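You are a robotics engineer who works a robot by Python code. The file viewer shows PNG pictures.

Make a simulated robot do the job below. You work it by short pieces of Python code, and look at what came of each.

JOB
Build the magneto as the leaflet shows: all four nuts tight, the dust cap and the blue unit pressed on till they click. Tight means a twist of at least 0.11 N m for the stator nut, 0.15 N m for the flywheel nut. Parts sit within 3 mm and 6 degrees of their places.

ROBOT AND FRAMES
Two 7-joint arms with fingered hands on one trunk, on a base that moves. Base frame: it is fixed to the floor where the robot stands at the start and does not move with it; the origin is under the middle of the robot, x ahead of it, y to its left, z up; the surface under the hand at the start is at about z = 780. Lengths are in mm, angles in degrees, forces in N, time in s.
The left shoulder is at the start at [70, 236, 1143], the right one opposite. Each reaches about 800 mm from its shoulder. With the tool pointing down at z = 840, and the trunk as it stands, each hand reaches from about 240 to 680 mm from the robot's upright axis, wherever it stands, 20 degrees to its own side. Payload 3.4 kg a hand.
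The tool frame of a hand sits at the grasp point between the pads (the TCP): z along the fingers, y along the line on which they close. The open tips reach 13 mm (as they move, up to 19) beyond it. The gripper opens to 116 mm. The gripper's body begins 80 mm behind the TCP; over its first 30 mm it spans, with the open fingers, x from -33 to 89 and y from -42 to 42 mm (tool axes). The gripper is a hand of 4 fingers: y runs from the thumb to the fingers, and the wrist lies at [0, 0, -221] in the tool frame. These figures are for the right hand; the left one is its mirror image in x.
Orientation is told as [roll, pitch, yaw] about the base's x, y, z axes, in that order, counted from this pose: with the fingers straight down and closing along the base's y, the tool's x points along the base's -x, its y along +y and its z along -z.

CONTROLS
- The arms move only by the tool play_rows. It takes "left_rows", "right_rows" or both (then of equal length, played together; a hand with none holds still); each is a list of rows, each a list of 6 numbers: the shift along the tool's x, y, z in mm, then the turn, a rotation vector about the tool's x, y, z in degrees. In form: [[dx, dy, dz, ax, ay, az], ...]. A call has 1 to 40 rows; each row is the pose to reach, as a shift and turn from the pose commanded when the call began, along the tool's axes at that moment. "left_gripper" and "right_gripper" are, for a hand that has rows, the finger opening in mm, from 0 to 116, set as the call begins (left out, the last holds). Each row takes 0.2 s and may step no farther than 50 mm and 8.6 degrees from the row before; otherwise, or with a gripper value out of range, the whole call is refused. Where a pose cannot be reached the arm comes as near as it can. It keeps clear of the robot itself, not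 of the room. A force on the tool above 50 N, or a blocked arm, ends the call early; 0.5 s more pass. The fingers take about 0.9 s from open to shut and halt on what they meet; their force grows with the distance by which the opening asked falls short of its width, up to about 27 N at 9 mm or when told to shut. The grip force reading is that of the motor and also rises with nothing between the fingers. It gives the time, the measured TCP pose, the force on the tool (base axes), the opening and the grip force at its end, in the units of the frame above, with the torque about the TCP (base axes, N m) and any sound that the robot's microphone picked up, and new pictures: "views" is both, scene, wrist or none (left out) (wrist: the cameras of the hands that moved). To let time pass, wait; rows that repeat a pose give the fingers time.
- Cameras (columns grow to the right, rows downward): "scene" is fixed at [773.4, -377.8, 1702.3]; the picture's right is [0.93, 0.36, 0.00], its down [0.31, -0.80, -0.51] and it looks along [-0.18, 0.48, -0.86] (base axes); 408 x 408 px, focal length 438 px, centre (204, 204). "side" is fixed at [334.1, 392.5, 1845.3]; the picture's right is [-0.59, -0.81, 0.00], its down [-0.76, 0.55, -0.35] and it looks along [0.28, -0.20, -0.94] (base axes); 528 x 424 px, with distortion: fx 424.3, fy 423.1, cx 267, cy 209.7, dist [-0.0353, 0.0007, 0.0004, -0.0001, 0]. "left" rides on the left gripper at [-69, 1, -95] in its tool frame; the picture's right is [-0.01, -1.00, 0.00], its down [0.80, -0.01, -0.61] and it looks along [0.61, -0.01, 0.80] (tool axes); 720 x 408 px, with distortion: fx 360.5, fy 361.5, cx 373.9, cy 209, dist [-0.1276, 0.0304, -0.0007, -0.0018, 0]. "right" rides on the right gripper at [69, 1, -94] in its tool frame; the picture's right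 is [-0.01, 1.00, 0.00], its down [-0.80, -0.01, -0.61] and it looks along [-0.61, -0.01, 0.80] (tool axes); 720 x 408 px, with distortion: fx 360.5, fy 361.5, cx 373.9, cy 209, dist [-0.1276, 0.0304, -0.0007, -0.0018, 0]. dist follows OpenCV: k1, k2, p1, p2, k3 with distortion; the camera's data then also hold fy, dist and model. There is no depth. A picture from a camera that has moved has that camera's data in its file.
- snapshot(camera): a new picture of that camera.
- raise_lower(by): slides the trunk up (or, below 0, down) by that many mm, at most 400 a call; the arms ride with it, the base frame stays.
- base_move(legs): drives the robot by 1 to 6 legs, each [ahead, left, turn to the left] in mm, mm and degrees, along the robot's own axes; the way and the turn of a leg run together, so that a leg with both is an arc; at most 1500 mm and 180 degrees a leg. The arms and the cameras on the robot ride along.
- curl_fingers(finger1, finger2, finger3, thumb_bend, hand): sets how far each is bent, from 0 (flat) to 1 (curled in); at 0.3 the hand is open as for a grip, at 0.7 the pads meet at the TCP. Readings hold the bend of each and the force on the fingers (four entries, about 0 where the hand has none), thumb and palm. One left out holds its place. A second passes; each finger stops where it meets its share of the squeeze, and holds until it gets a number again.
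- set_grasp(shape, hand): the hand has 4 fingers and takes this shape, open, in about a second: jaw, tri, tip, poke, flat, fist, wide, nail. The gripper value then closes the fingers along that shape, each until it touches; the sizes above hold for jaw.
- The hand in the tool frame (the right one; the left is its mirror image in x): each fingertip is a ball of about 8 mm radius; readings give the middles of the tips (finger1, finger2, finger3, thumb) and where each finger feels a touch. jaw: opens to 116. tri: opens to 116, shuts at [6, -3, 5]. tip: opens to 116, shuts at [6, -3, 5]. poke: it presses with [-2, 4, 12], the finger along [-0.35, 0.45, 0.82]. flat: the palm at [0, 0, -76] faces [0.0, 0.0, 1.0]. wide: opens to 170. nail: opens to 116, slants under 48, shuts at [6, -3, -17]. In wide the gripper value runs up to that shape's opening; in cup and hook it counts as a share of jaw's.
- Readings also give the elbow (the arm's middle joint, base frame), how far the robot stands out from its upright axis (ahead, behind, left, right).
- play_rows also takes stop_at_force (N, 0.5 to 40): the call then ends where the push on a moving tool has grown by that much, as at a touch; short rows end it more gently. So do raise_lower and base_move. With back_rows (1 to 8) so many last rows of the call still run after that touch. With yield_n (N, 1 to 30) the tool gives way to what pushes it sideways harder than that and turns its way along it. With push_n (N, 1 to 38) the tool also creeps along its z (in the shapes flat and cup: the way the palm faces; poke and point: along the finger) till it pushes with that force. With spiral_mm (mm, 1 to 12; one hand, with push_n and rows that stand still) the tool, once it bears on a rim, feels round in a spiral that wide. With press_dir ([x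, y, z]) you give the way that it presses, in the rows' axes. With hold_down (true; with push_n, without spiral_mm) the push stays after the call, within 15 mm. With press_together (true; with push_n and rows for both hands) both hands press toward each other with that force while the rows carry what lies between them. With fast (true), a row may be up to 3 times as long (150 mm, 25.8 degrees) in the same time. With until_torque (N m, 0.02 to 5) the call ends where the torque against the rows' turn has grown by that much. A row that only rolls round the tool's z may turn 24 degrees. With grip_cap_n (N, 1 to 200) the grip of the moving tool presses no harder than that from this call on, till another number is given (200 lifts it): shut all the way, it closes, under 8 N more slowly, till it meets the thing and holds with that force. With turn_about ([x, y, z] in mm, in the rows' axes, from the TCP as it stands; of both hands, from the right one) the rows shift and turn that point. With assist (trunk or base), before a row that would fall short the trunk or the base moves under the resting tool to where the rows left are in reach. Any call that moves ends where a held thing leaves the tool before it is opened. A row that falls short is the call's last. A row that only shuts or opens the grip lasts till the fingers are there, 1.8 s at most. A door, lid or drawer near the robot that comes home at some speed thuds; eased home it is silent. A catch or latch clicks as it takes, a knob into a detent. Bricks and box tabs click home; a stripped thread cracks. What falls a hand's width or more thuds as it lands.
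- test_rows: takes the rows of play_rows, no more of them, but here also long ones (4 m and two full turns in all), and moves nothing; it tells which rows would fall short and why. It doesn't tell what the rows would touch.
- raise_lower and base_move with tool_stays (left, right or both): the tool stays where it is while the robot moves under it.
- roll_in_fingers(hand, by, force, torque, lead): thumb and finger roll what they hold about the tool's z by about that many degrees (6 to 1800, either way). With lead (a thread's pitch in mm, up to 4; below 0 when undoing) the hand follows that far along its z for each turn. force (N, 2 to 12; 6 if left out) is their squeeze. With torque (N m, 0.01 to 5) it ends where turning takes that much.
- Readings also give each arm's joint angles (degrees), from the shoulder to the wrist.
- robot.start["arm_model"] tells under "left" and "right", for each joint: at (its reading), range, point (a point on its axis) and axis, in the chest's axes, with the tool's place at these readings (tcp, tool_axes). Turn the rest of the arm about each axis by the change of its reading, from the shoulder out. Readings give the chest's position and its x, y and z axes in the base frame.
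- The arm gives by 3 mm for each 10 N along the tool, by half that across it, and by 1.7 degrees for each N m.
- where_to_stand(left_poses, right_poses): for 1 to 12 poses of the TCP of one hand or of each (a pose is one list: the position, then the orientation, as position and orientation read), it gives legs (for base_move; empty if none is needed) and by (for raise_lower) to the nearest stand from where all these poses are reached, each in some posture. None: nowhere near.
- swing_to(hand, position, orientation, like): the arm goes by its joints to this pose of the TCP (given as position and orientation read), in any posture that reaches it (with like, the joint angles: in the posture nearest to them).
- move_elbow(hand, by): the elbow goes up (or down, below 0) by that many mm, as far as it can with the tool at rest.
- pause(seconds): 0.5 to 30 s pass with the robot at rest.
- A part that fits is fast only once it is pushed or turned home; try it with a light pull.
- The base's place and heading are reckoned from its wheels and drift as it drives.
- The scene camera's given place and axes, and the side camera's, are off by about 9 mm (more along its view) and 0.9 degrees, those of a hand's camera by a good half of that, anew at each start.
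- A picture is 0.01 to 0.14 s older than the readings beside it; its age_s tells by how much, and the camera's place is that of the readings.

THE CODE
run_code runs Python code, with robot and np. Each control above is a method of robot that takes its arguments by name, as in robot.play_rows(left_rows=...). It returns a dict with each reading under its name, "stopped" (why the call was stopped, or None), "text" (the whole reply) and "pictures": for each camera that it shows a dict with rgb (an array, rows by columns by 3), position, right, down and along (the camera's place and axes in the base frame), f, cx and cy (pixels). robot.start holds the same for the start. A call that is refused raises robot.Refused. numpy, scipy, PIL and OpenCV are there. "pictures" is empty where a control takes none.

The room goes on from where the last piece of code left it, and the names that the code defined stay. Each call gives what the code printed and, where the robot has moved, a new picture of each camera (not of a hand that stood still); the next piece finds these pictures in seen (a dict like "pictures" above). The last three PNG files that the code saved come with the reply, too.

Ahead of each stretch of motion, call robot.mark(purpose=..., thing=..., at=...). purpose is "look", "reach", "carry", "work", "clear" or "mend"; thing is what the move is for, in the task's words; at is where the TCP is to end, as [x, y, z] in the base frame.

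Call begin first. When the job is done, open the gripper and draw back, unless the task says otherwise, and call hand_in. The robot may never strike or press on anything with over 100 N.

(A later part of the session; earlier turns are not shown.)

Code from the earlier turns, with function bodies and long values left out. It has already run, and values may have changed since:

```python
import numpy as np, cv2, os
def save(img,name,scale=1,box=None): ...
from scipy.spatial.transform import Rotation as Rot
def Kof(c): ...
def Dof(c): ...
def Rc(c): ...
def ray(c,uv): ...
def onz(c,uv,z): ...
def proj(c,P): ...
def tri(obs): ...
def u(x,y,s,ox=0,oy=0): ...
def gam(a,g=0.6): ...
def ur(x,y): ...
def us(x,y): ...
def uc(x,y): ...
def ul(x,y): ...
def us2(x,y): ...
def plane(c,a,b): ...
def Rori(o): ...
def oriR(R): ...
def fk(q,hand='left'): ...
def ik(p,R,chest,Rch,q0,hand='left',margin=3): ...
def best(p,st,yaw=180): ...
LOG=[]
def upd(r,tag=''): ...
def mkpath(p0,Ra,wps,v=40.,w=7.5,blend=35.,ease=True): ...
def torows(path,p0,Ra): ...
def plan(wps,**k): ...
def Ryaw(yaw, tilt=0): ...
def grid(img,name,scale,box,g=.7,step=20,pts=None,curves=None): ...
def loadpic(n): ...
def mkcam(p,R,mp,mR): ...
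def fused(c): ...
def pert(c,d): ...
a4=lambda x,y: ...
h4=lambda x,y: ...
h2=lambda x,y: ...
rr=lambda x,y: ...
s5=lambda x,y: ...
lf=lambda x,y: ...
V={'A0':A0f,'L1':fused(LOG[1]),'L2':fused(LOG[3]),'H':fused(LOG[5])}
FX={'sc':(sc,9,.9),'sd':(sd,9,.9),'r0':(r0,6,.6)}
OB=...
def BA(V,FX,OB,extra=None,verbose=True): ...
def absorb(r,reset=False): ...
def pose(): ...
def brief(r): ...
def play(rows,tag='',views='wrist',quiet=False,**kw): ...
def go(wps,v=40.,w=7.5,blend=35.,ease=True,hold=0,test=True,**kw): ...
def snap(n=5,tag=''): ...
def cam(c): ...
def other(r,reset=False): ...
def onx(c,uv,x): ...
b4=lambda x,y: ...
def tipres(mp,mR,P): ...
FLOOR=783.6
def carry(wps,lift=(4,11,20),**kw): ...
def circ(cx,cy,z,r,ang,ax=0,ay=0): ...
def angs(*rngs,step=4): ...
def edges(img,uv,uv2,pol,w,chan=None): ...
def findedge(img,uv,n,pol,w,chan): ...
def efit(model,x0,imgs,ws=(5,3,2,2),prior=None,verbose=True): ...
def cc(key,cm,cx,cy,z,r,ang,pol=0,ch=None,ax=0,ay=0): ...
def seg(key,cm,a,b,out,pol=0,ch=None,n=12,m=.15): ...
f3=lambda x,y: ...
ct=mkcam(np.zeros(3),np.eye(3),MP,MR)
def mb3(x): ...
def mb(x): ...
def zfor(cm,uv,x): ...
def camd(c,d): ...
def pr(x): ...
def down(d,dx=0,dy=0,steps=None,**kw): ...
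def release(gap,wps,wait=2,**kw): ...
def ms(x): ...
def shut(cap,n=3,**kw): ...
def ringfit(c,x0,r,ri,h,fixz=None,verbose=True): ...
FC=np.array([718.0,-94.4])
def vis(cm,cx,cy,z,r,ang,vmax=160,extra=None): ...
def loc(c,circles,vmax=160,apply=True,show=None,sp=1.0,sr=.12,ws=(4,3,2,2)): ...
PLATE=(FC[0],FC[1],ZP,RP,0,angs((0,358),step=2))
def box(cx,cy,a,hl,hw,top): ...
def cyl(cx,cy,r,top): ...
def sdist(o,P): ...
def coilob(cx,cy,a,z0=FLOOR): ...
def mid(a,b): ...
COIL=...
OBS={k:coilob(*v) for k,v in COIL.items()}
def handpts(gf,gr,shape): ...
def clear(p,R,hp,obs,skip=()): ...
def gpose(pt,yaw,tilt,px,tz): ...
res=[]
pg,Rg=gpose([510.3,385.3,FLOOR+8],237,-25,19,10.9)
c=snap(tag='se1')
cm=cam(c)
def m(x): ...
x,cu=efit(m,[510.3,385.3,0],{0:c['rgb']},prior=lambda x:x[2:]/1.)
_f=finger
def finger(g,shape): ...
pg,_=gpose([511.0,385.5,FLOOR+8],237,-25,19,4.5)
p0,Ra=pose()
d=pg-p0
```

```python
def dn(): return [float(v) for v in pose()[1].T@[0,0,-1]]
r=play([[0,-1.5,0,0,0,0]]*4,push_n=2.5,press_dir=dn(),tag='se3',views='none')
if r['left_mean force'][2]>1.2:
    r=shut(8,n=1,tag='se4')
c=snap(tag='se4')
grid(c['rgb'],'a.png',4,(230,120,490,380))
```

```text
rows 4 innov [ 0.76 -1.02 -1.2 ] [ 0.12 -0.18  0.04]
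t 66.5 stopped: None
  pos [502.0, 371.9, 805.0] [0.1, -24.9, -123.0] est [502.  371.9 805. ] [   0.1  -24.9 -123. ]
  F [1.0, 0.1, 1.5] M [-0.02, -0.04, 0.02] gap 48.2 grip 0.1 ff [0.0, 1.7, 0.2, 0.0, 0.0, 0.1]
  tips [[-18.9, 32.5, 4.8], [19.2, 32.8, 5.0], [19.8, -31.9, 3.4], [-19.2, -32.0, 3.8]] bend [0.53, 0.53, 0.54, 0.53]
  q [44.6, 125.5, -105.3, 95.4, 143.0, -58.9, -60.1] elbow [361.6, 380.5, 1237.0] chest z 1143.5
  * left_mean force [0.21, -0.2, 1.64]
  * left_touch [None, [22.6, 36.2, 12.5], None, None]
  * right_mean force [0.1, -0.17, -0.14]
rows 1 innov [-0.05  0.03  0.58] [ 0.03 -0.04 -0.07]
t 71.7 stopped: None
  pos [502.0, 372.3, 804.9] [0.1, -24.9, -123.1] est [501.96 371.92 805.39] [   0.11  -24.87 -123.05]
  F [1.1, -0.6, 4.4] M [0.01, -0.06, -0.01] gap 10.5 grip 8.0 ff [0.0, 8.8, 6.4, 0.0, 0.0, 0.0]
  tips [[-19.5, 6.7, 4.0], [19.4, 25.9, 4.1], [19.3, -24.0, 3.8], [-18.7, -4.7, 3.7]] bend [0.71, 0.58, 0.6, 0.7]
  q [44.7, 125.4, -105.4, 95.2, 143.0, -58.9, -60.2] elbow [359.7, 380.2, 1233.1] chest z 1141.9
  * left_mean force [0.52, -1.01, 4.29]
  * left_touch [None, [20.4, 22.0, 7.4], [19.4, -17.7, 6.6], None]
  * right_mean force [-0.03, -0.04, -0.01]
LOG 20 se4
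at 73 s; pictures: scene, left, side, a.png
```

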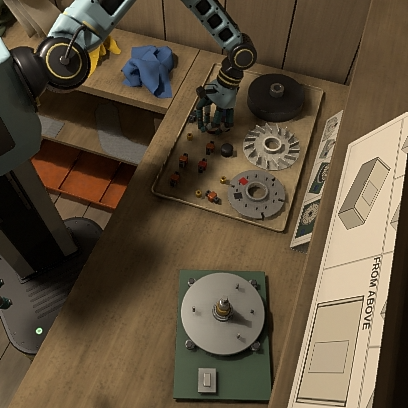

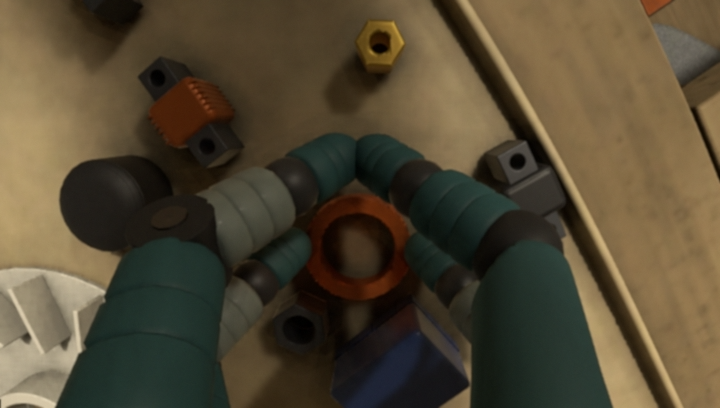

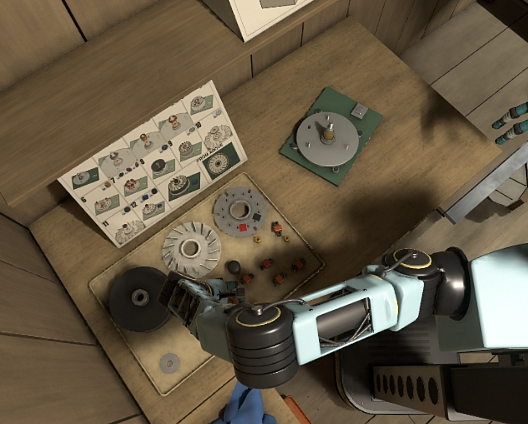

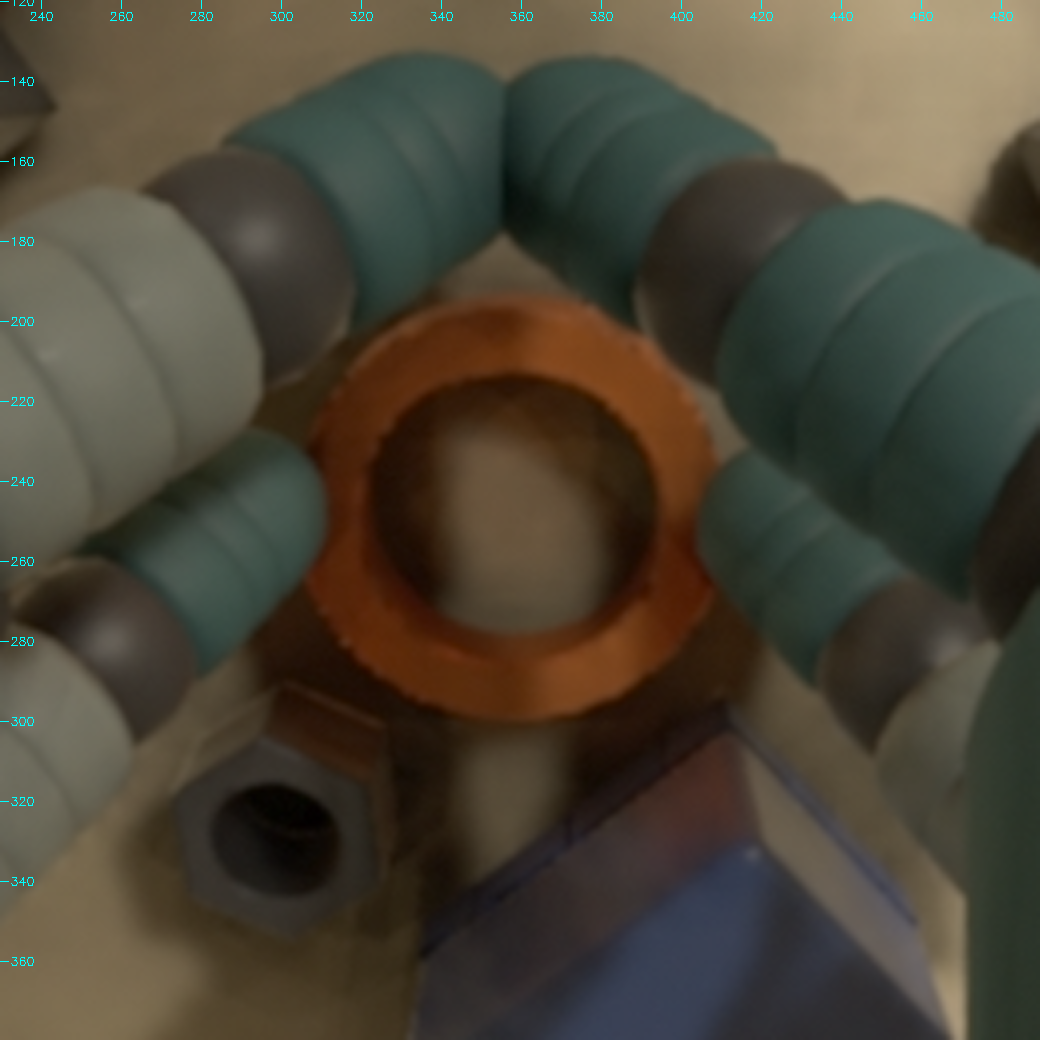

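```python
robot.mark(purpose='carry',thing='seal',at=[705,-102,840])
p0,Ra=pose()
r=play(torows([(p0+[0,0,h],Ra) for h in (4,11,19,28,36)],p0,Ra),tag='se5')
c=snap(tag='se5')
grid(c['rgb'],'a.png',4,(230,120,490,380))
```

```text
rows 5 innov [ 0.33  0.21 -0.36] [-0.14  0.23  0.04]
t 75.0 stopped: None
  pos [501.9, 372.0, 840.9] [0.0, -25.1, -122.9] est [502.09 372.01 841.25] [   0.06  -24.97 -123.01]
  F [0.2, 0.2, 0.4] M [0.0, 0.02, -0.02] gap 0.0 grip 0.0 ff [0.1, 0.1, 0.0, 0.0, 0.0, 0.0]
  tips [[-18.9, 7.2, 6.4], [19.4, 14.0, 5.6], [19.3, -13.4, 5.4], [-19.0, -6.8, 5.0]] bend [0.7, 0.66, 0.66, 0.7]
  q [43.1, 130.5, -100.5, 98.2, 142.3, -63.1, -58.4] elbow [345.4, 377.2, 1255.4] chest z 1144.0
LOG 21 se5
at 75 s; pictures: scene, left, side, a.png
```

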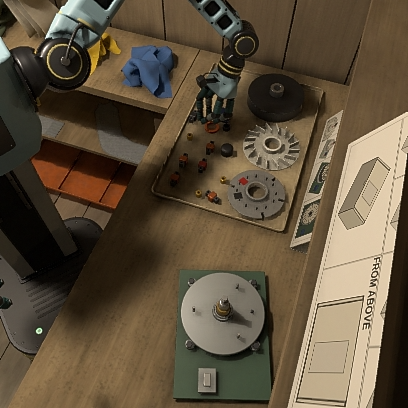

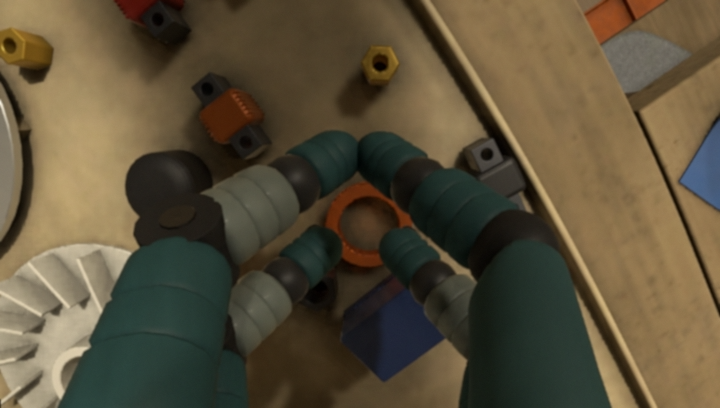

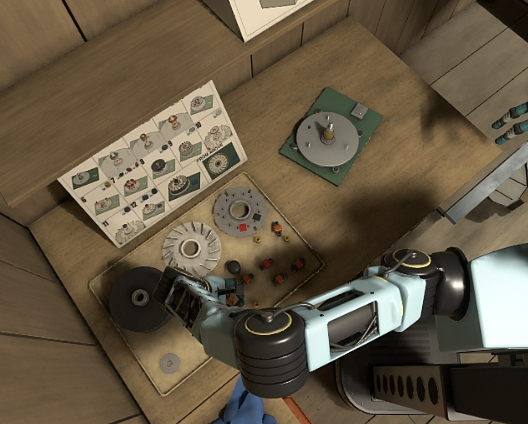

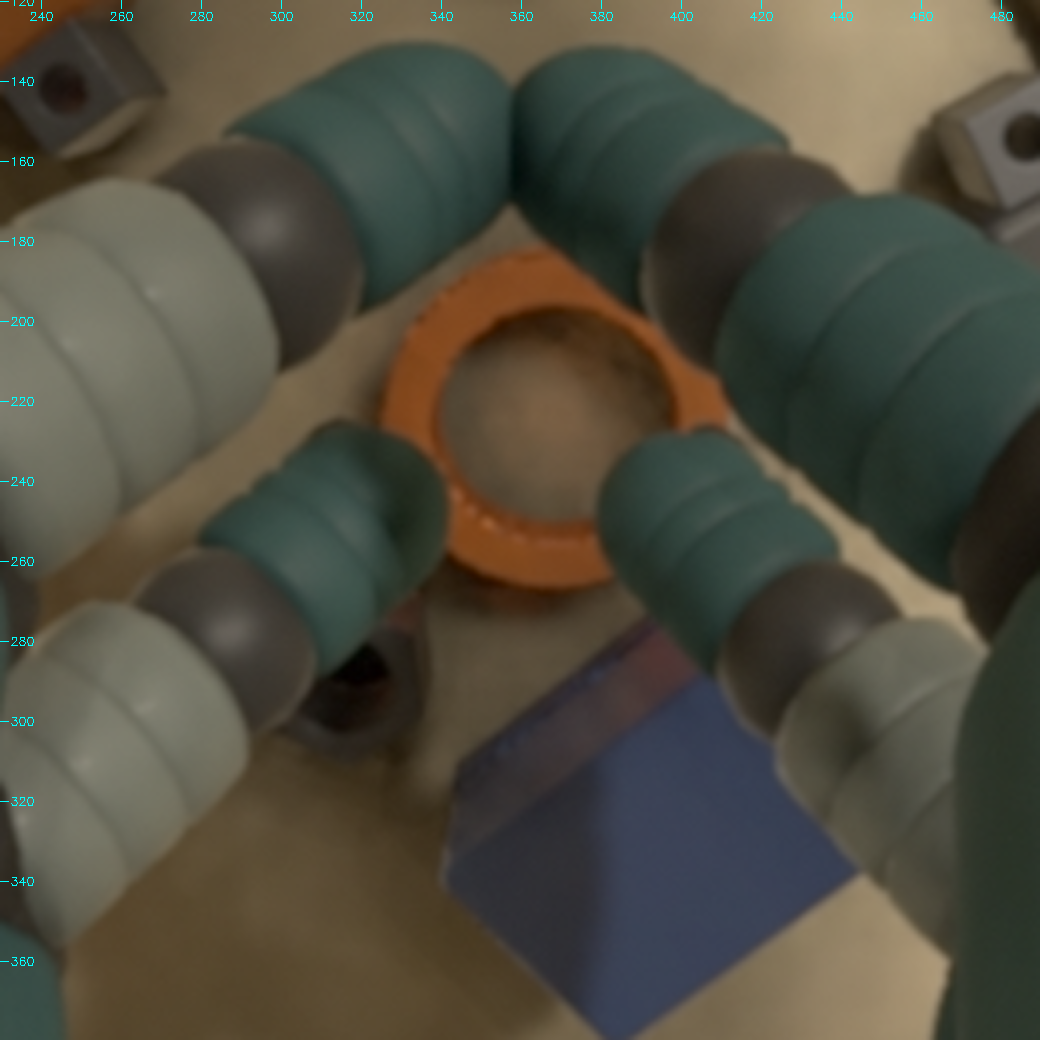

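```python
V['SE']=(LOG[19]['pe'],LOG[19]['Re']); V['SE2']=(LOG[21]['pe'],LOG[21]['Re'])
OB['nut1']['SE']=h2(759,104); OB['bnut']['SE']=h2(620,591); OB['c3-']['SE']=h2(389,161); OB['seal']['SE']=h2(728,453); OB['red+']['SE']=h2(285,14)
OB['bl1']['SE']=h2(909,682); OB['bl2']['SE']=h2(768,784)
OB['c3+']={'SE2':u(64,89,4,230,120),'r0':rr(899,379),'A0':a4(765,866)}
OB['c3-']['SE2']=(209,87); OB['nut1']['SE2']=(380.5,63); OB['bk-']['SE2']=(486.5,154); OB['red+']['SE2']=(157,21.5); OB['nut2']['SE2']=(9,47)
C,MP,MR,PT=BA(V,FX,OB,extra=tipres)
ct=mkcam(np.zeros(3),np.eye(3),MP,MR)
cm=C['SE2']
def m(x):
    cx,cy=x
    return [cc(0,cm,cx,cy,790.5,13.95,angs((237-80,237+80),step=6),0),cc(0,cm,cx,cy,790.5,19.86,angs((237+10,237+80),(45,80),step=6),0)]
xse,cu=efit(m,[509.5,386],{0:LOG[21]['rgb']})
COIL.update({'black':mid('bk-','bk+'),'c1':mid('c1-','c1+'),'c2':mid('c2-','c2+'),'red':mid('red-','red+'),'c3':mid('c3-','c3+')})
OBS.update({k:coilob(*v) for k,v in COIL.items()})
res=[]
for tl in (0,10,15,20,25):
    for yaw in range(215,270,2):
        p,R=gpose([xse[0],xse[1],FLOOR+9.4],yaw,-tl,19,-14.5)
        res.append((clear(p,R,handpts([46,30,10],[46],'nail'),OBS,skip=('seal',)),tl,yaw))
for tl in (0,10,15,20,25): print(sorted([r for r in res if r[1]==tl],key=lambda r:-r[0][0])[:3])
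```

```text
mount [-71.39  -4.43 -87.98] [-0.34 -0.39 -0.46] +- [0.49 0.27 0.47 0.14 0.12 0.1 ]
A0 [ 0.65 -0.19  0.19  0.03 -0.11  0.03]
L1 [-0.21  0.01 -0.66 -0.07  0.05  0.01]
L2 [-0.21  0.03  0.3  -0.04  0.   -0.01]
H [ 0.55 -0.13 -0.02  0.11 -0.22  0.12]
B2 [-0.08  0.11 -0.32 -0.03  0.05 -0.06]
B3 [ 0.42  0.17  0.21  0.01 -0.   -0.01]
B6 [-0.21  0.14  0.07 -0.09  0.03 -0.02]
SE [-0.83 -0.04  0.09 -0.02  0.01  0.03]
SE2 [-0.2  -0.1   0.06  0.04  0.02 -0.17]
sc [12.23  4.14 -3.29  0.64  0.12  0.46]
sd [-0.29 -8.04  5.31  0.41 -0.22 -0.3 ]
r0 [ 0.08  1.12  1.32 -0.1   0.26 -0.11]
nut1 [467.44 330.07 797.77] {}
nut2 [600.11 231.   798.24] {}
nut3 [557.66 169.2  797.34] {}
bk- [449.22 384.86 800.36] {}
bk+ [450.68 411.62 799.62] {}
bnut [546.48 399.1  795.25] {'A0': (np.float64(-1.2), np.float64(-0.8))}
fan [682.15 381.66 800.43] {}
c2+ [482.81 262.61 800.24] {}
c2- [484.16 235.03 800.23] {}
c1- [486.56 173.52 800.38] {}
c1+ [485.69 201.11 799.83] {}
red- [535.95 237.36 800.37] {}
red+ [534.68 265.14 800.44] {'r0': (np.float64(0.0), np.float64(0.9)), 'SE2': (np.float64(0.9), np.float64(-0.9))}
c3- [532.76 299.65 800.16] {'SE2': (np.float64(-0.9), np.float64(1.3))}
stator [690.15 221.5  805.98] {}
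fly [639.69 546.59 837.01] {}
bear [474.7  478.1  793.31] {}
wash [478.56 576.33 786.42] {}
seal [510.12 386.05 789.98] {}
leafBL [798.57 535.14 785.35] {}
leafBR [808.33 113.25 785.43] {}
g1 [ 922.42  284.42 1017.01] {}
g2 [806.27 363.37 791.35] {}
g3 [805.83 443.73 788.77] {}
above [827.85 195.01 825.25] {'sc': (np.float64(1.8), np.float64(-0.4))}
shaft top [718.27 -94.56 894.9 ] {}
studA(front) top [ 660.78 -115.64  838.04] {}
studB(left) top [728.61 -35.76 835.04] {}
studC(right) top [ 764.13 -132.93  834.97] {}
pin [774.11 -74.15 821.71] {}
c1 [596.06 -34.97 791.55] {}
c2 [772.68  31.09 791.88] {}
c3 [ 860.53 -214.29  796.4 ] {}
c4 [ 687.88 -280.66  794.12] {}
sock [ 736.06 -228.69  811.9 ] {}
bl1 [501.39 443.47 810.26] {}
bl2 [539.75 449.74 810.28] {}
bl3 [500.69 444.15 784.58] {}
c3+ [531.96 326.64 800.9 ] {}
fit [509.32 386.73] | rms [(27, 0.14), (18, 0.51)]
[((-2.2, 'black'), 0, 257), ((-2.2, 'black'), 0, 259), ((-2.3, 'black'), 0, 261)]
[((-1.5, 'c3'), 10, 239), ((-1.5, 'black'), 10, 251), ((-1.6, 'c3'), 10, 249)]
[((0.3, 'c3'), 15, 239), ((-0.2, 'c3'), 15, 241), ((-0.3, 'black'), 15, 237)]
[((2.7, 'black'), 20, 239), ((2.3, 'black'), 20, 237), ((2.2, 'c3'), 20, 241)]
[((4.8, 'c3'), 25, 239), ((4.1, 'black'), 25, 237), ((4.1, 'c3'), 25, 241)]
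at 75 s; pictures: none, as the robot has not moved
```

```python
pg,Rg=gpose([xse[0],xse[1],FLOOR+9.4],239,-25,19,-14.5); print(pg)
robot.mark(purpose='mend',thing='seal',at=list(np.round(pg,1)))
other(robot.set_grasp(shape='nail',hand='left'))
p0,Ra=pose()
r=go([(pg+[0,0,48],Rg),(pg+[0,0,9],Rg)],v=10,blend=6,left_gripper=46,tag='se6')
c=snap(tag='se6'); cm=cam(c)
def m(x):
    cx,cy,dz=x
    return [cc(0,cm,cx,cy,790.5+dz,13.95,angs((237-80,237+80),step=6),0),cc(0,cm,cx,cy,790.5+dz,19.86,angs((237+100,237+260),(237-60,237+60),step=6),0)]
x,cu=efit(m,[xse[0],xse[1],0],{0:c['rgb']},prior=lambda x:x[2:]/1.)
print('seal in tool',c['Re'].T@(np.array([x[0],x[1],793+x[2]])-c['pe']))
grid(c['rgb'],'a.png',2,(0,0,720,408),curves=cu,pts=proj(cm,c['pe']+c['tips']@c['Re'].T))
```

```text
[497.3  366.72 787.89]
t 75.9 stopped: None
  pos [501.9, 371.9, 840.8] [0.0, -25.1, -122.9] est [502.09 372.01 841.25] [   0.06  -24.97 -123.01]
  F [0.4, 0.6, 0.5] M [0.01, 0.02, 0.04] gap 115.2 grip 0.0 ff [0.0, 0.1, 0.0, 0.0, 0.0, 0.0]
  tips [[-19.4, 62.5, 5.3], [19.4, 63.5, 6.4], [19.7, -62.9, 5.9], [-18.6, -64.9, 5.2]] bend [0.33, 0.32, 0.32, 0.3]
  q [43.1, 130.5, -100.5, 98.2, 142.3, -63.1, -58.4] elbow [342.5, 375.4, 1253.4] chest z 1144.0
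rows 7 innov [0.05 1.66 0.13] [-0.08  0.19 -0.11]
t 77.8 stopped: None
  pos [496.9, 368.5, 797.6] [-0.1, -25.1, -121.1] est [497.31 367.19 796.93] [  -0.04  -25.05 -121.02]
  F [0.1, -0.3, 0.2] M [-0.01, -0.04, 0.0] gap 45.8 grip 0.1 ff [0.0, 0.0, 0.0, 0.0, 0.0, 0.0]
  tips [[-18.9, 26.9, -13.8], [18.9, 27.0, -14.0], [19.3, -27.1, -14.3], [-19.2, -26.9, -14.4]] bend [0.6, 0.6, 0.59, 0.48]
  q [45.8, 125.1, -107.4, 96.4, 143.0, -56.9, -58.6] elbow [357.8, 381.3, 1228.8] chest z 1144.0
LOG 22 se6
fit [509.59 386.57   1.31] | rms [(27, 0.22), (45, 0.28)]
seal in tool [21.89  0.53 -7.34]
at 78 s; pictures: scene, left, side, a.png
```

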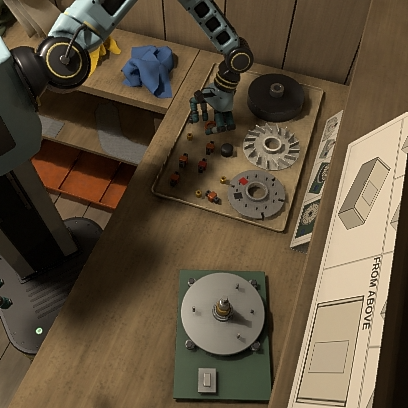

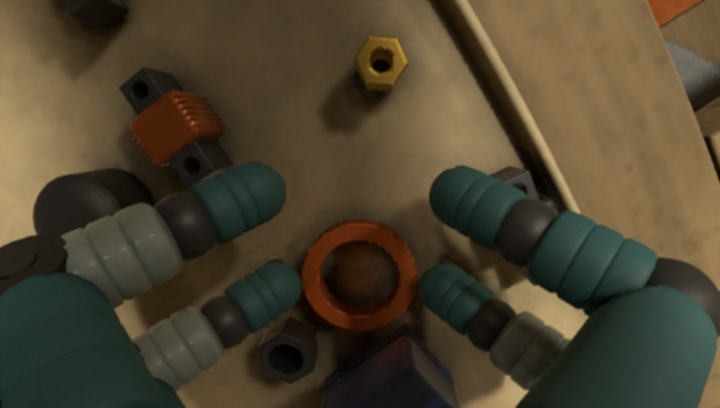

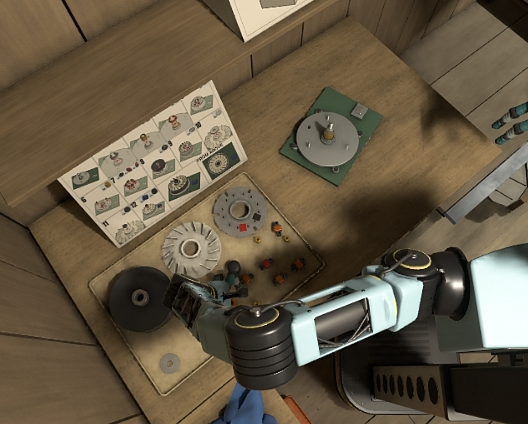

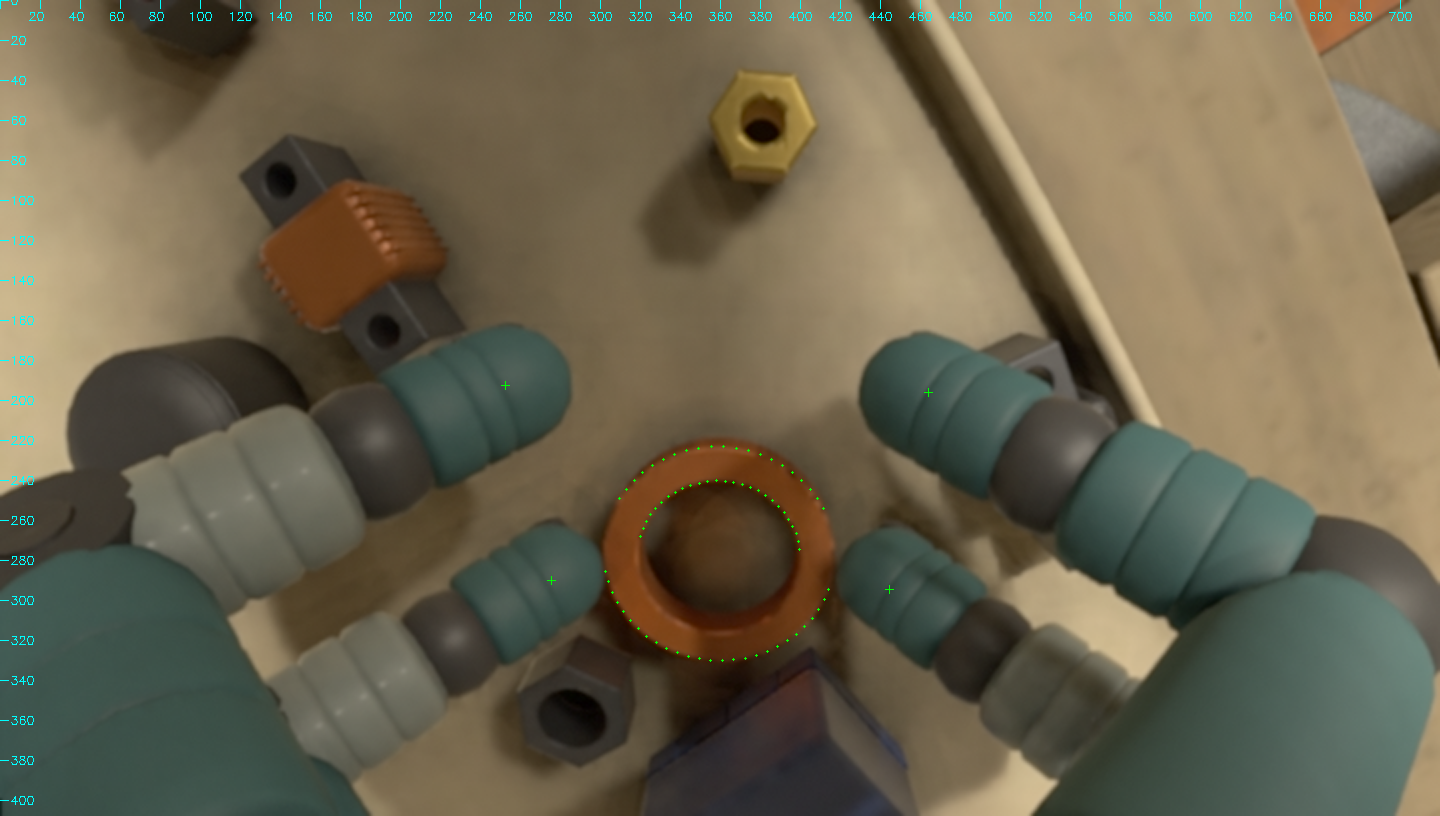

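```python
D=np.array(dn())
rows=[[*(D*z+[0,.5,0]),0,0,0] for z in (2,4,5.5,6.5,6.5,6.5,6.5)]
r=play([[float(v) for v in q] for q in rows],push_n=4,press_dir=dn(),tag='se7',views='none')
c=snap(tag='se7')
grid(c['rgb'],'a.png',4,(230,150,490,400))
```

```text
rows 7 innov [-1.24  0.07 -1.53] [ 0.07  0.02 -0.11]
t 79.6 stopped: None
  pos [496.5, 367.0, 788.9] [-0.1, -25.0, -121.1] est [496.5 367.  788.9] [  -0.1  -25.  -121.1]
  F [-0.6, -1.1, 4.0] M [0.09, -0.05, 0.01] gap 45.7 grip 0.0 ff [0.0, 1.9, 1.6, 0.1, 0.1, 0.0]
  tips [[-18.7, 28.0, -13.6], [19.4, 29.0, -14.3], [18.2, -28.3, -14.0], [-19.8, -28.1, -14.4]] bend [0.58, 0.59, 0.59, 0.48]
  q [46.3, 124.0, -108.4, 95.8, 143.0, -56.0, -58.7] elbow [362.3, 382.3, 1227.9] chest z 1144.0
  * left_mean force [-0.14, -0.42, 6.08]
  * left_touch [None, [24.1, 27.2, -4.6], [23.3, -27.5, -5.0], None]
  * right_mean force [-0.04, 0.22, -0.12]
LOG 23 se7
at 80 s; pictures: scene, left, side, a.png
```

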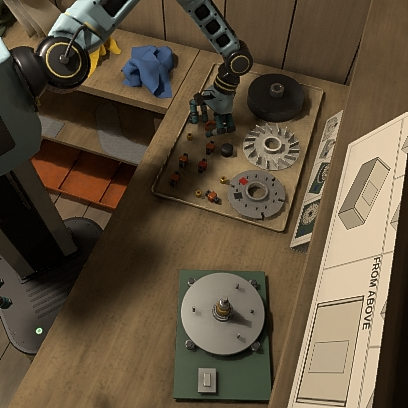

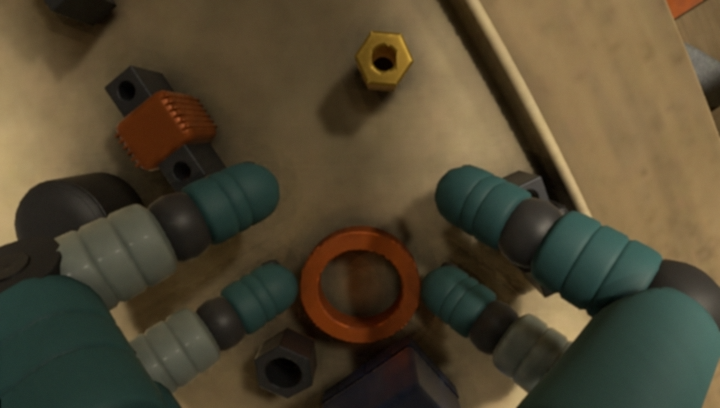

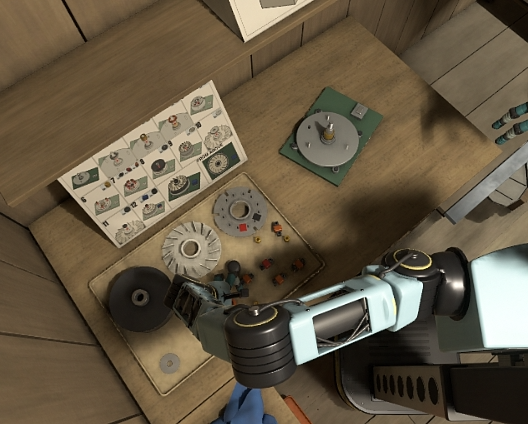

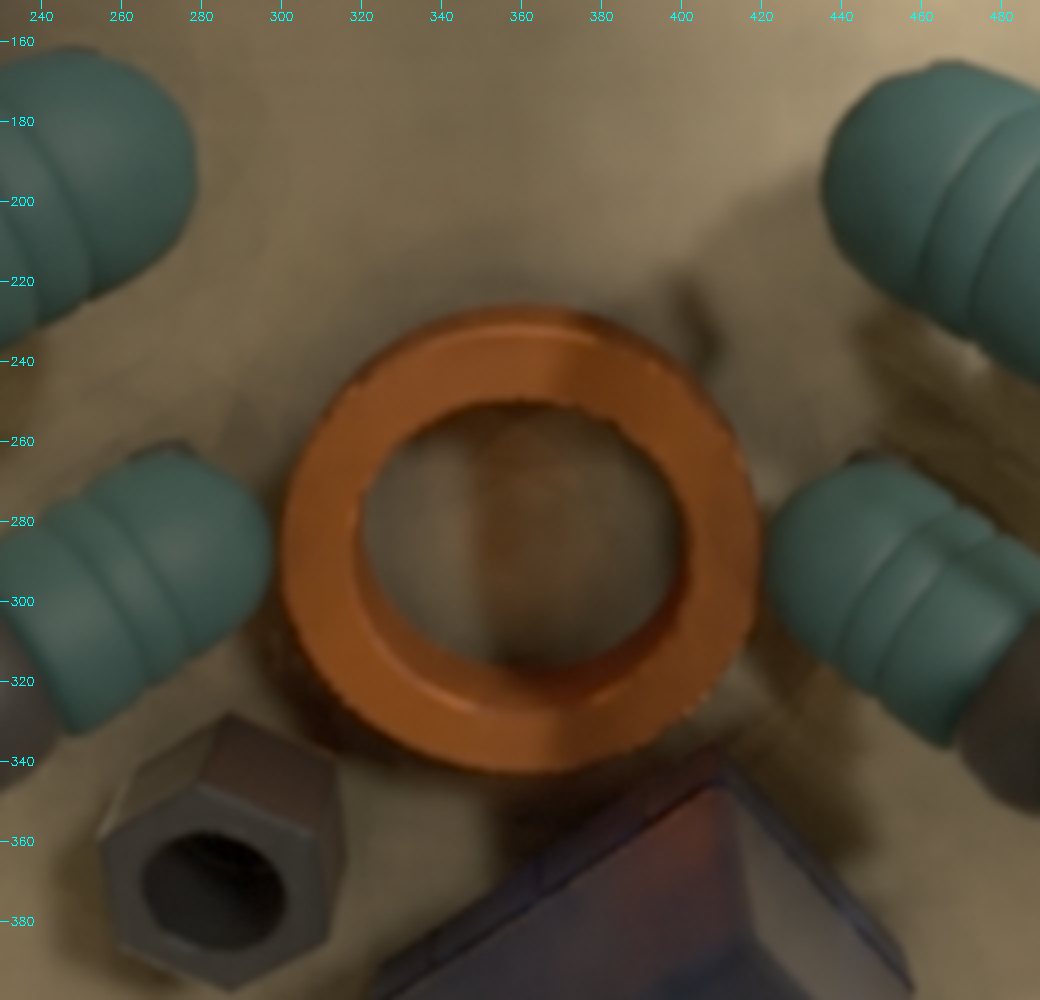

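```python
r=play([[0,0,0,0,0,0]]*3,push_n=3,press_dir=dn(),left_gripper=24,grip_cap_n=5,tag='se8',views='none')
robot.mark(purpose='carry',thing='seal',at=[705,-102,822])
p0,Ra=pose()
r=play(torows([(p0+[0,0,h],Ra) for h in (4,11,19,27,35)],p0,Ra),tag='se9')
c=snap(tag='se9')
grid(c['rgb'],'a.png',4,(230,150,490,400))
```

```text
rows 3 innov [-0.5 -0.6  0.1] [-0.09  0.05  0.1 ]
t 85.2 stopped: None
  pos [496.0, 366.4, 789.0] [-0.1, -25.1, -121.0] est [496.  366.4 789. ] [  -0.1  -25.1 -121. ]
  F [-1.0, 0.1, 0.6] M [0.02, 0.01, 0.02] gap 38.4 grip 5.7 ff [0.0, 2.5, 2.7, 0.0, 0.1, 0.0]
  tips [[-18.3, 22.1, -16.2], [18.8, 25.6, -15.1], [19.3, -24.6, -14.8], [-18.8, -23.6, -15.8]] bend [0.64, 0.61, 0.61, 0.48]
  q [46.3, 123.9, -108.4, 95.8, 143.1, -56.0, -58.7] elbow [362.4, 381.0, 1226.2] chest z 1144.0
  * left_mean force [-0.25, -0.28, 1.13]
  * left_touch [None, [20.1, 18.6, -13.6], [18.6, -20.1, -12.1], None]
  * right_mean force [0.01, 0.19, -0.1]
rows 5 innov [-0.15 -0.45  0.08] [0.02 0.09 0.02]
t 86.8 stopped: None
  pos [496.3, 365.3, 824.2] [-0.2, -25.1, -121.0] est [495.9  366.1  824.05] [  -0.17  -25.12 -120.96]
  F [0.6, 0.0, 0.1] M [-0.03, -0.03, -0.01] gap 38.4 grip 4.5 ff [0.0, 2.1, 2.1, 0.0, 0.1, 0.0]
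  tips [[-18.3, 22.1, -16.2], [18.8, 25.6, -15.1], [19.3, -24.6, -14.8], [-18.8, -23.6, -15.8]] bend [0.64, 0.61, 0.61, 0.48]
  q [44.5, 129.4, -103.5, 99.1, 142.1, -59.9, -56.9] elbow [340.6, 377.0, 1248.6] chest z 1144.0
  * left_touch [None, [20.4, 18.5, -12.6], [18.5, -19.8, -11.9], None]
LOG 24 se9
at 88 s; pictures: scene, left, side, a.png
```

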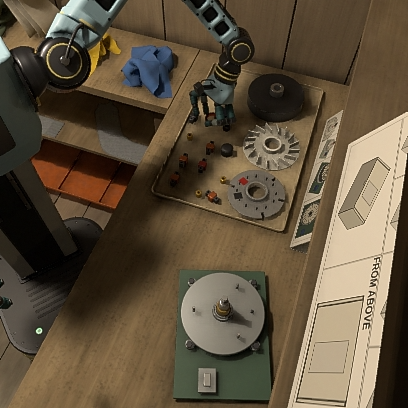

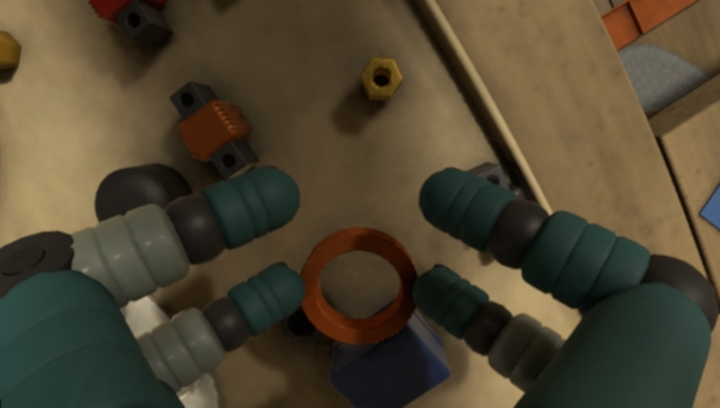

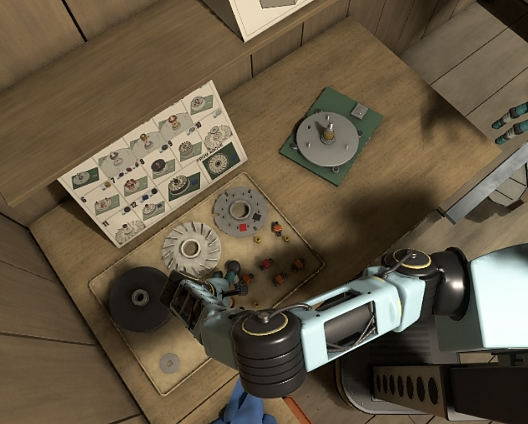

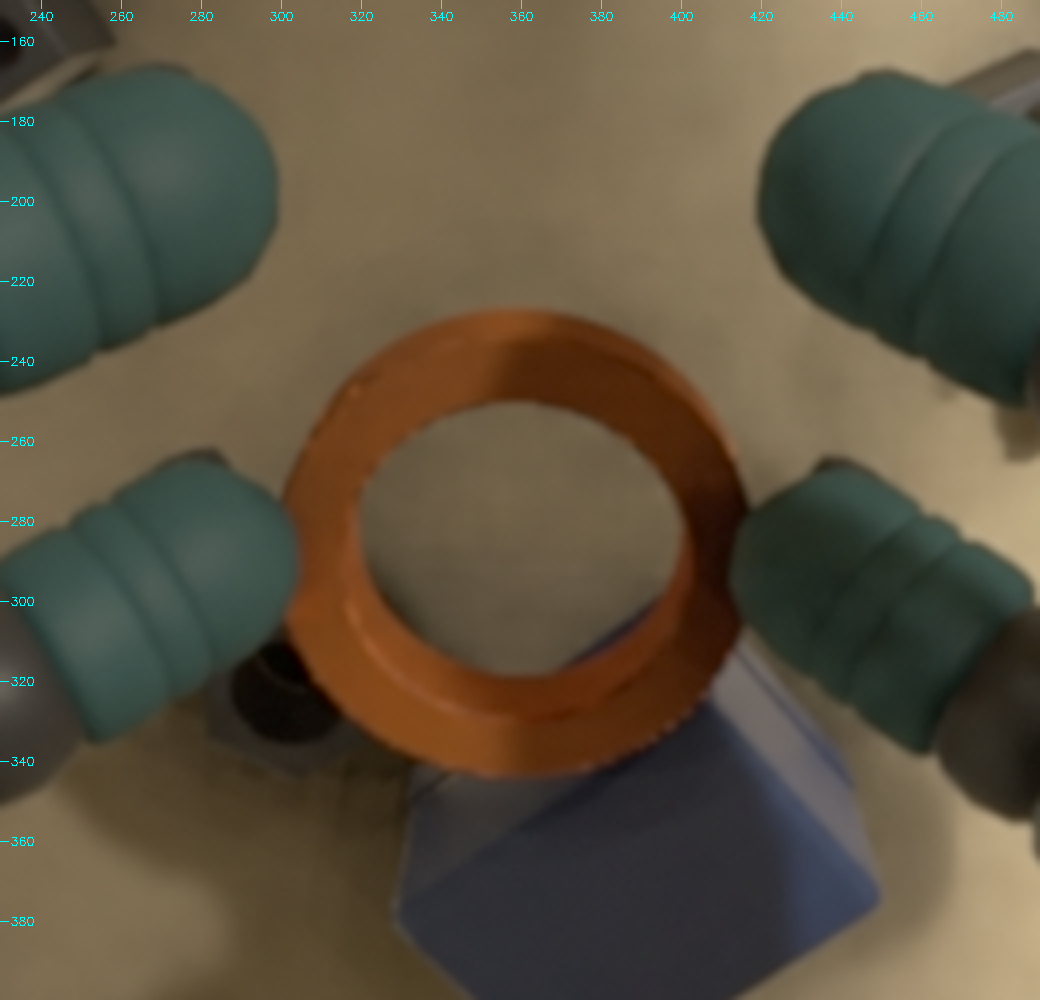

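```python
def circ3(cen,Rm,r,ang,dz=0):
    a=np.radians(ang); return np.asarray(cen)+np.c_[r*np.cos(a),r*np.sin(a),np.full(len(a),dz)]@Rm.T
def c3(key,cm,cen,Rm,r,ang,dz=0,pol=0): return (key,proj(cm,circ3(cen,Rm,r,ang,dz)),proj(cm,circ3(cen,Rm,r+.3,ang,dz)),pol,None)
def sealfit(c,x0):
    def m(x):
        Rm=Rot.from_euler('yx',x[3:5],degrees=True).as_matrix()
        return [c3(0,ct,x[:3],Rm,13.95,angs((100,260),step=6)),c3(0,ct,x[:3],Rm,19.86,angs((-55,55),step=6)),c3(0,ct,x[:3],Rm,19.86,angs((130,230),step=6),6.8),c3(0,ct,x[:3],Rm,13.95,angs((-50,50),step=6),6.8)]
    return efit(m,x0,{0:c['rgb']},ws=(3,2,2))
xs,cu=sealfit(c,[19.5,0,-12.5,25,0])
Rp=Ryaw(285,-25); tg=np.r_[FC,925]-Rp@xs[:3]; print(tg)
p0,Ra=pose()
r=go([(p0+[8,-10,30],Ra),((620,130,915),Ryaw(262,-25)),(tg,Rp)],v=32,blend=50,tag='se10')
c=snap(tag='se10')
xs,cu=sealfit(c,xs)
x,cu2=loc(c,[PLATE],vmax=160)
print(pose()[0]+pose()[1]@xs[:3], pose()[1]@Rot.from_euler('yx',xs[3:5],degrees=True).as_matrix()[:,2])
grid(c['rgb'],'a.png',2,(0,0,720,408),curves=cu+cu2+[proj(cam(c),circ(*FC,895.3,5,angs((0,360),step=20)))])
```

```text
fit [ 21.22   0.3  -11.84  24.89  -0.79] | rms [(26, 0.2), (19, 0.31), (17, 0.12), (16, 0.27)]
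[ 723.99 -117.89  923.24]
rows 20 innov [ 1.03  0.1  -1.23] [ 0.06 -0.16  0.05]
t 94.7 stopped: None
  pos [725.2, -117.4, 922.0] [0.1, -25.0, -75.0] est [ 724.4  -117.85  922.75] [  0.08 -24.99 -75.01]
  F [-0.7, 0.7, 0.1] M [0.0, 0.01, 0.03] gap 23.1 grip 0.1 ff [0.0, 0.1, 0.0, 0.0, 0.0, 0.1]
  tips [[-19.3, 20.0, -17.1], [18.9, 19.9, -18.2], [19.8, -20.1, -16.9], [-18.9, -19.9, -17.2]] bend [0.66, 0.67, 0.67, 0.48]
  q [-45.3, 130.2, 24.9, 96.6, 126.5, -37.9, 69.3] elbow [536.6, 198.8, 1252.9] chest z 1142.9
LOG 25 se10
fit [ 21.84   0.24 -11.53  27.53   2.26] | rms [(8, 0.41), (5, 0.4), (6, 0.2)]
fit [ 0.61 -1.68  1.48 -0.01 -0.03 -0.  ] | rms [(67, 0.21)]
[718.84 -95.64 925.45] [-0.04  0.03 -1.  ]
at 95 s; pictures: scene, left, side, a.png
```

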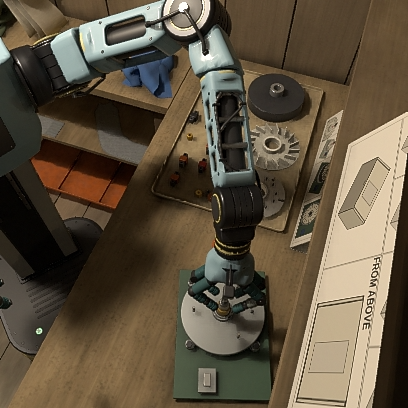

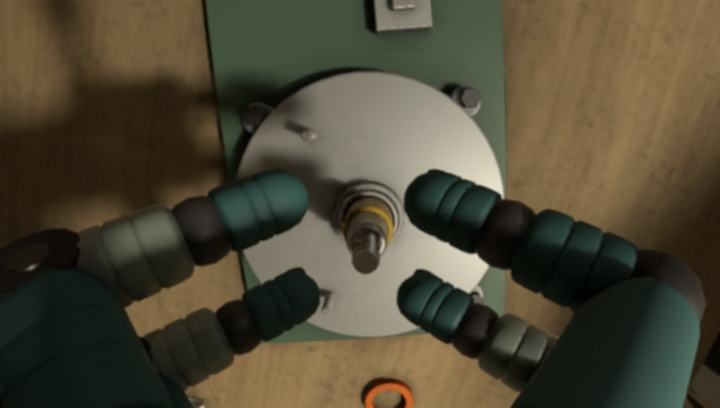

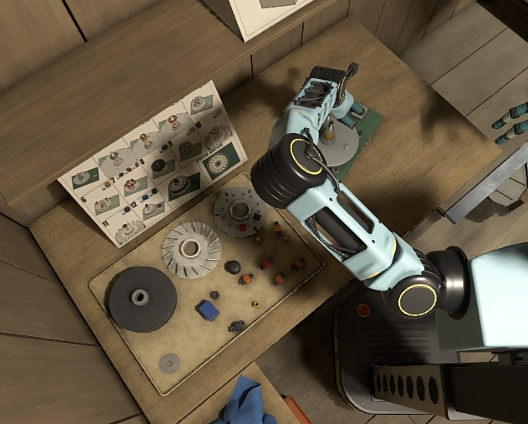

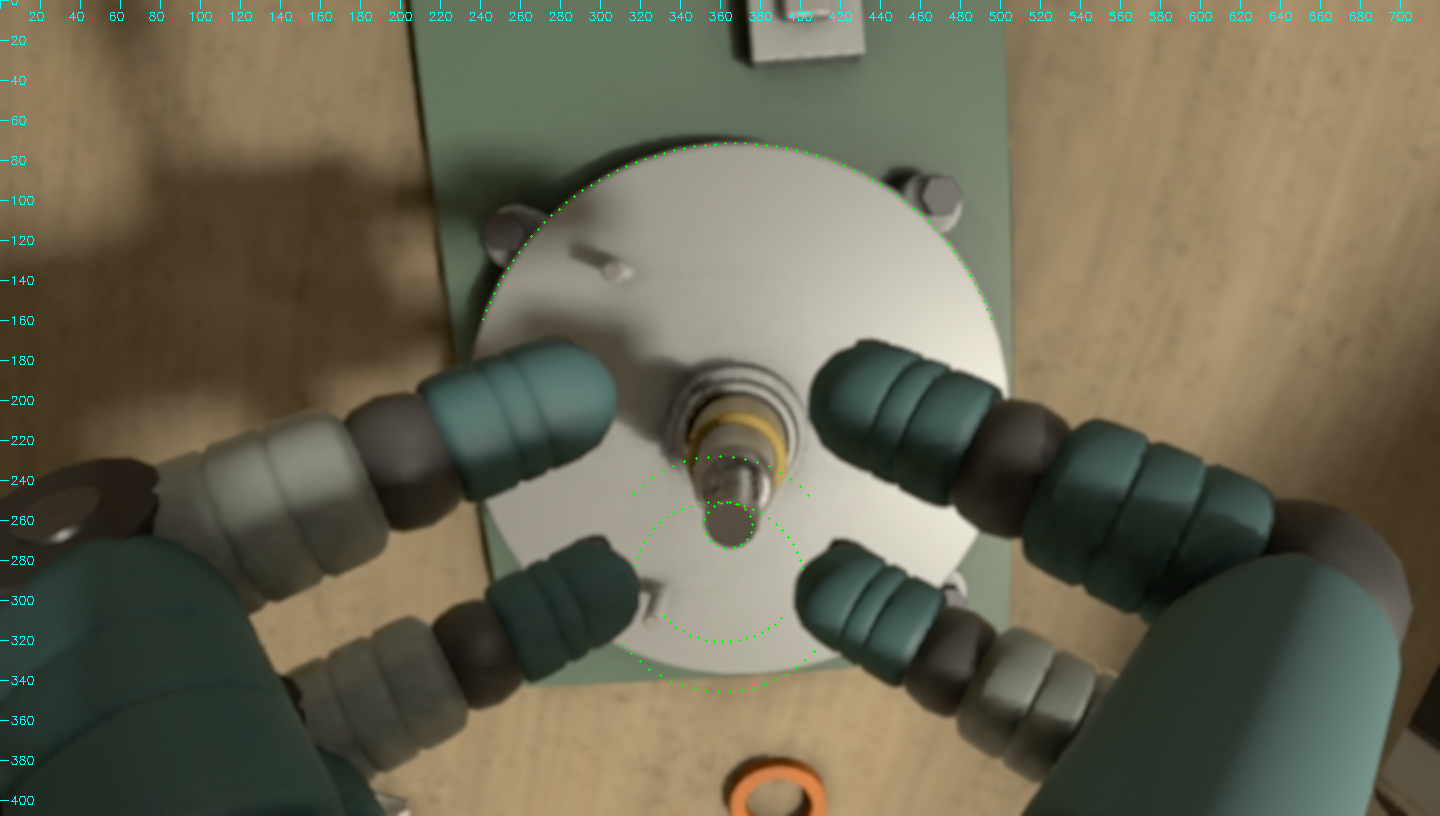

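```python
cm=cam(c); ps=onz(cm,h2(778,803),787.5); print(ps)
OBS.pop('seal')
OBS['green']=[box(729.3,-124.7,20.3,94,131,792.5)]
OBS['plate']=[cyl(*FC,87,811.5),cyl(*FC,13.5,849),cyl(*FC,10,895.5)]
for yaw in range(180,370,15):
    print(yaw,clear(np.array([ps[0],ps[1],772.5]),Ryaw(yaw),handpts([36],[36],'nail'),OBS))
grid(c['rgb'],'a.png',6,(330,340,450,408))
```

```text
[657.4   60.16 787.5 ]
180 (0.2, 'plate')
195 (0.5, 'plate')
210 (0.2, 'plate')
225 (0.5, 'plate')
240 (6.7, 'plate')
255 (18.9, 'green')
270 (26.4, 'green')
285 (31.6, 'plate')
300 (28.9, 'rim')
315 (20.6, 'rim')
330 (16.8, 'rim')
345 (5.4, 'plate')
360 (0.2, 'plate')
at 95 s; pictures: a.png
```

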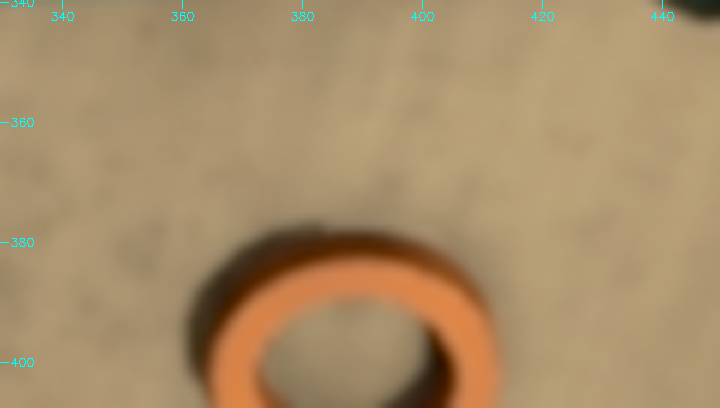

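```python
robot.mark(purpose='mend',thing='seal',at=[657.4,60.2,773])
Rg=Ryaw(285); p0,Ra=pose()
r=go([((668,25,905),Ryaw(285,-8)),((657.4,60.2,850),Rg),((657.4,60.2,786),Rg)],v=30,blend=30,left_gripper=35,tag='se11')
c=snap(tag='se11'); cm=cam(c)
def m(x):
    cx,cy,z=x
    return [cc(0,cm,cx,cy,z,13.95,angs((285-80,285+80),step=6),0),cc(0,cm,cx,cy,z,19.86,angs((285+110,285+250),step=6),0),cc(0,cm,cx,cy,z-6.8,19.86,angs((285-25,285+25),step=6),0)]
x,cu=efit(m,[657.4,60.2,787.5],{0:c['rgb']},ws=(6,4,2,2))
print('seal in tool',c['Re'].T@(x-c['pe']))
grid(c['rgb'],'a.png',4,(230,110,490,340),curves=cu)
```

```text
rows 12 innov [ 0.67  1.92 -2.32] [0.28 0.14 0.13]
t 97.6 stopped: None
  pos [657.7, 62.2, 783.3] [0.0, 0.3, -74.9] est [657.67  60.97 785.07] [ -0.02   0.12 -74.95]
  F [0.7, -0.1, -0.7] M [-0.05, -0.02, -0.05] gap 34.7 grip 0.1 ff [0.0, 0.0, 0.0, 0.0, 0.0, 0.1]
  tips [[-19.0, 25.3, -16.8], [18.7, 24.4, -17.3], [19.4, -25.1, -16.9], [-18.6, -24.5, -16.6]] bend [0.62, 0.62, 0.62, 0.48]
  q [-45.3, 125.9, 2.7, 107.6, 107.1, -39.4, 77.2] elbow [539.5, 224.7, 1235.7] chest z 1143.3
LOG 26 se11
fit [655.85  60.79 787.16] | rms [(27, 0.19), (17, 0.17), (9, 0.22)]
seal in tool [ 0.31 -1.8  -2.09]
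at 98 s; pictures: scene, left, side, a.png
```

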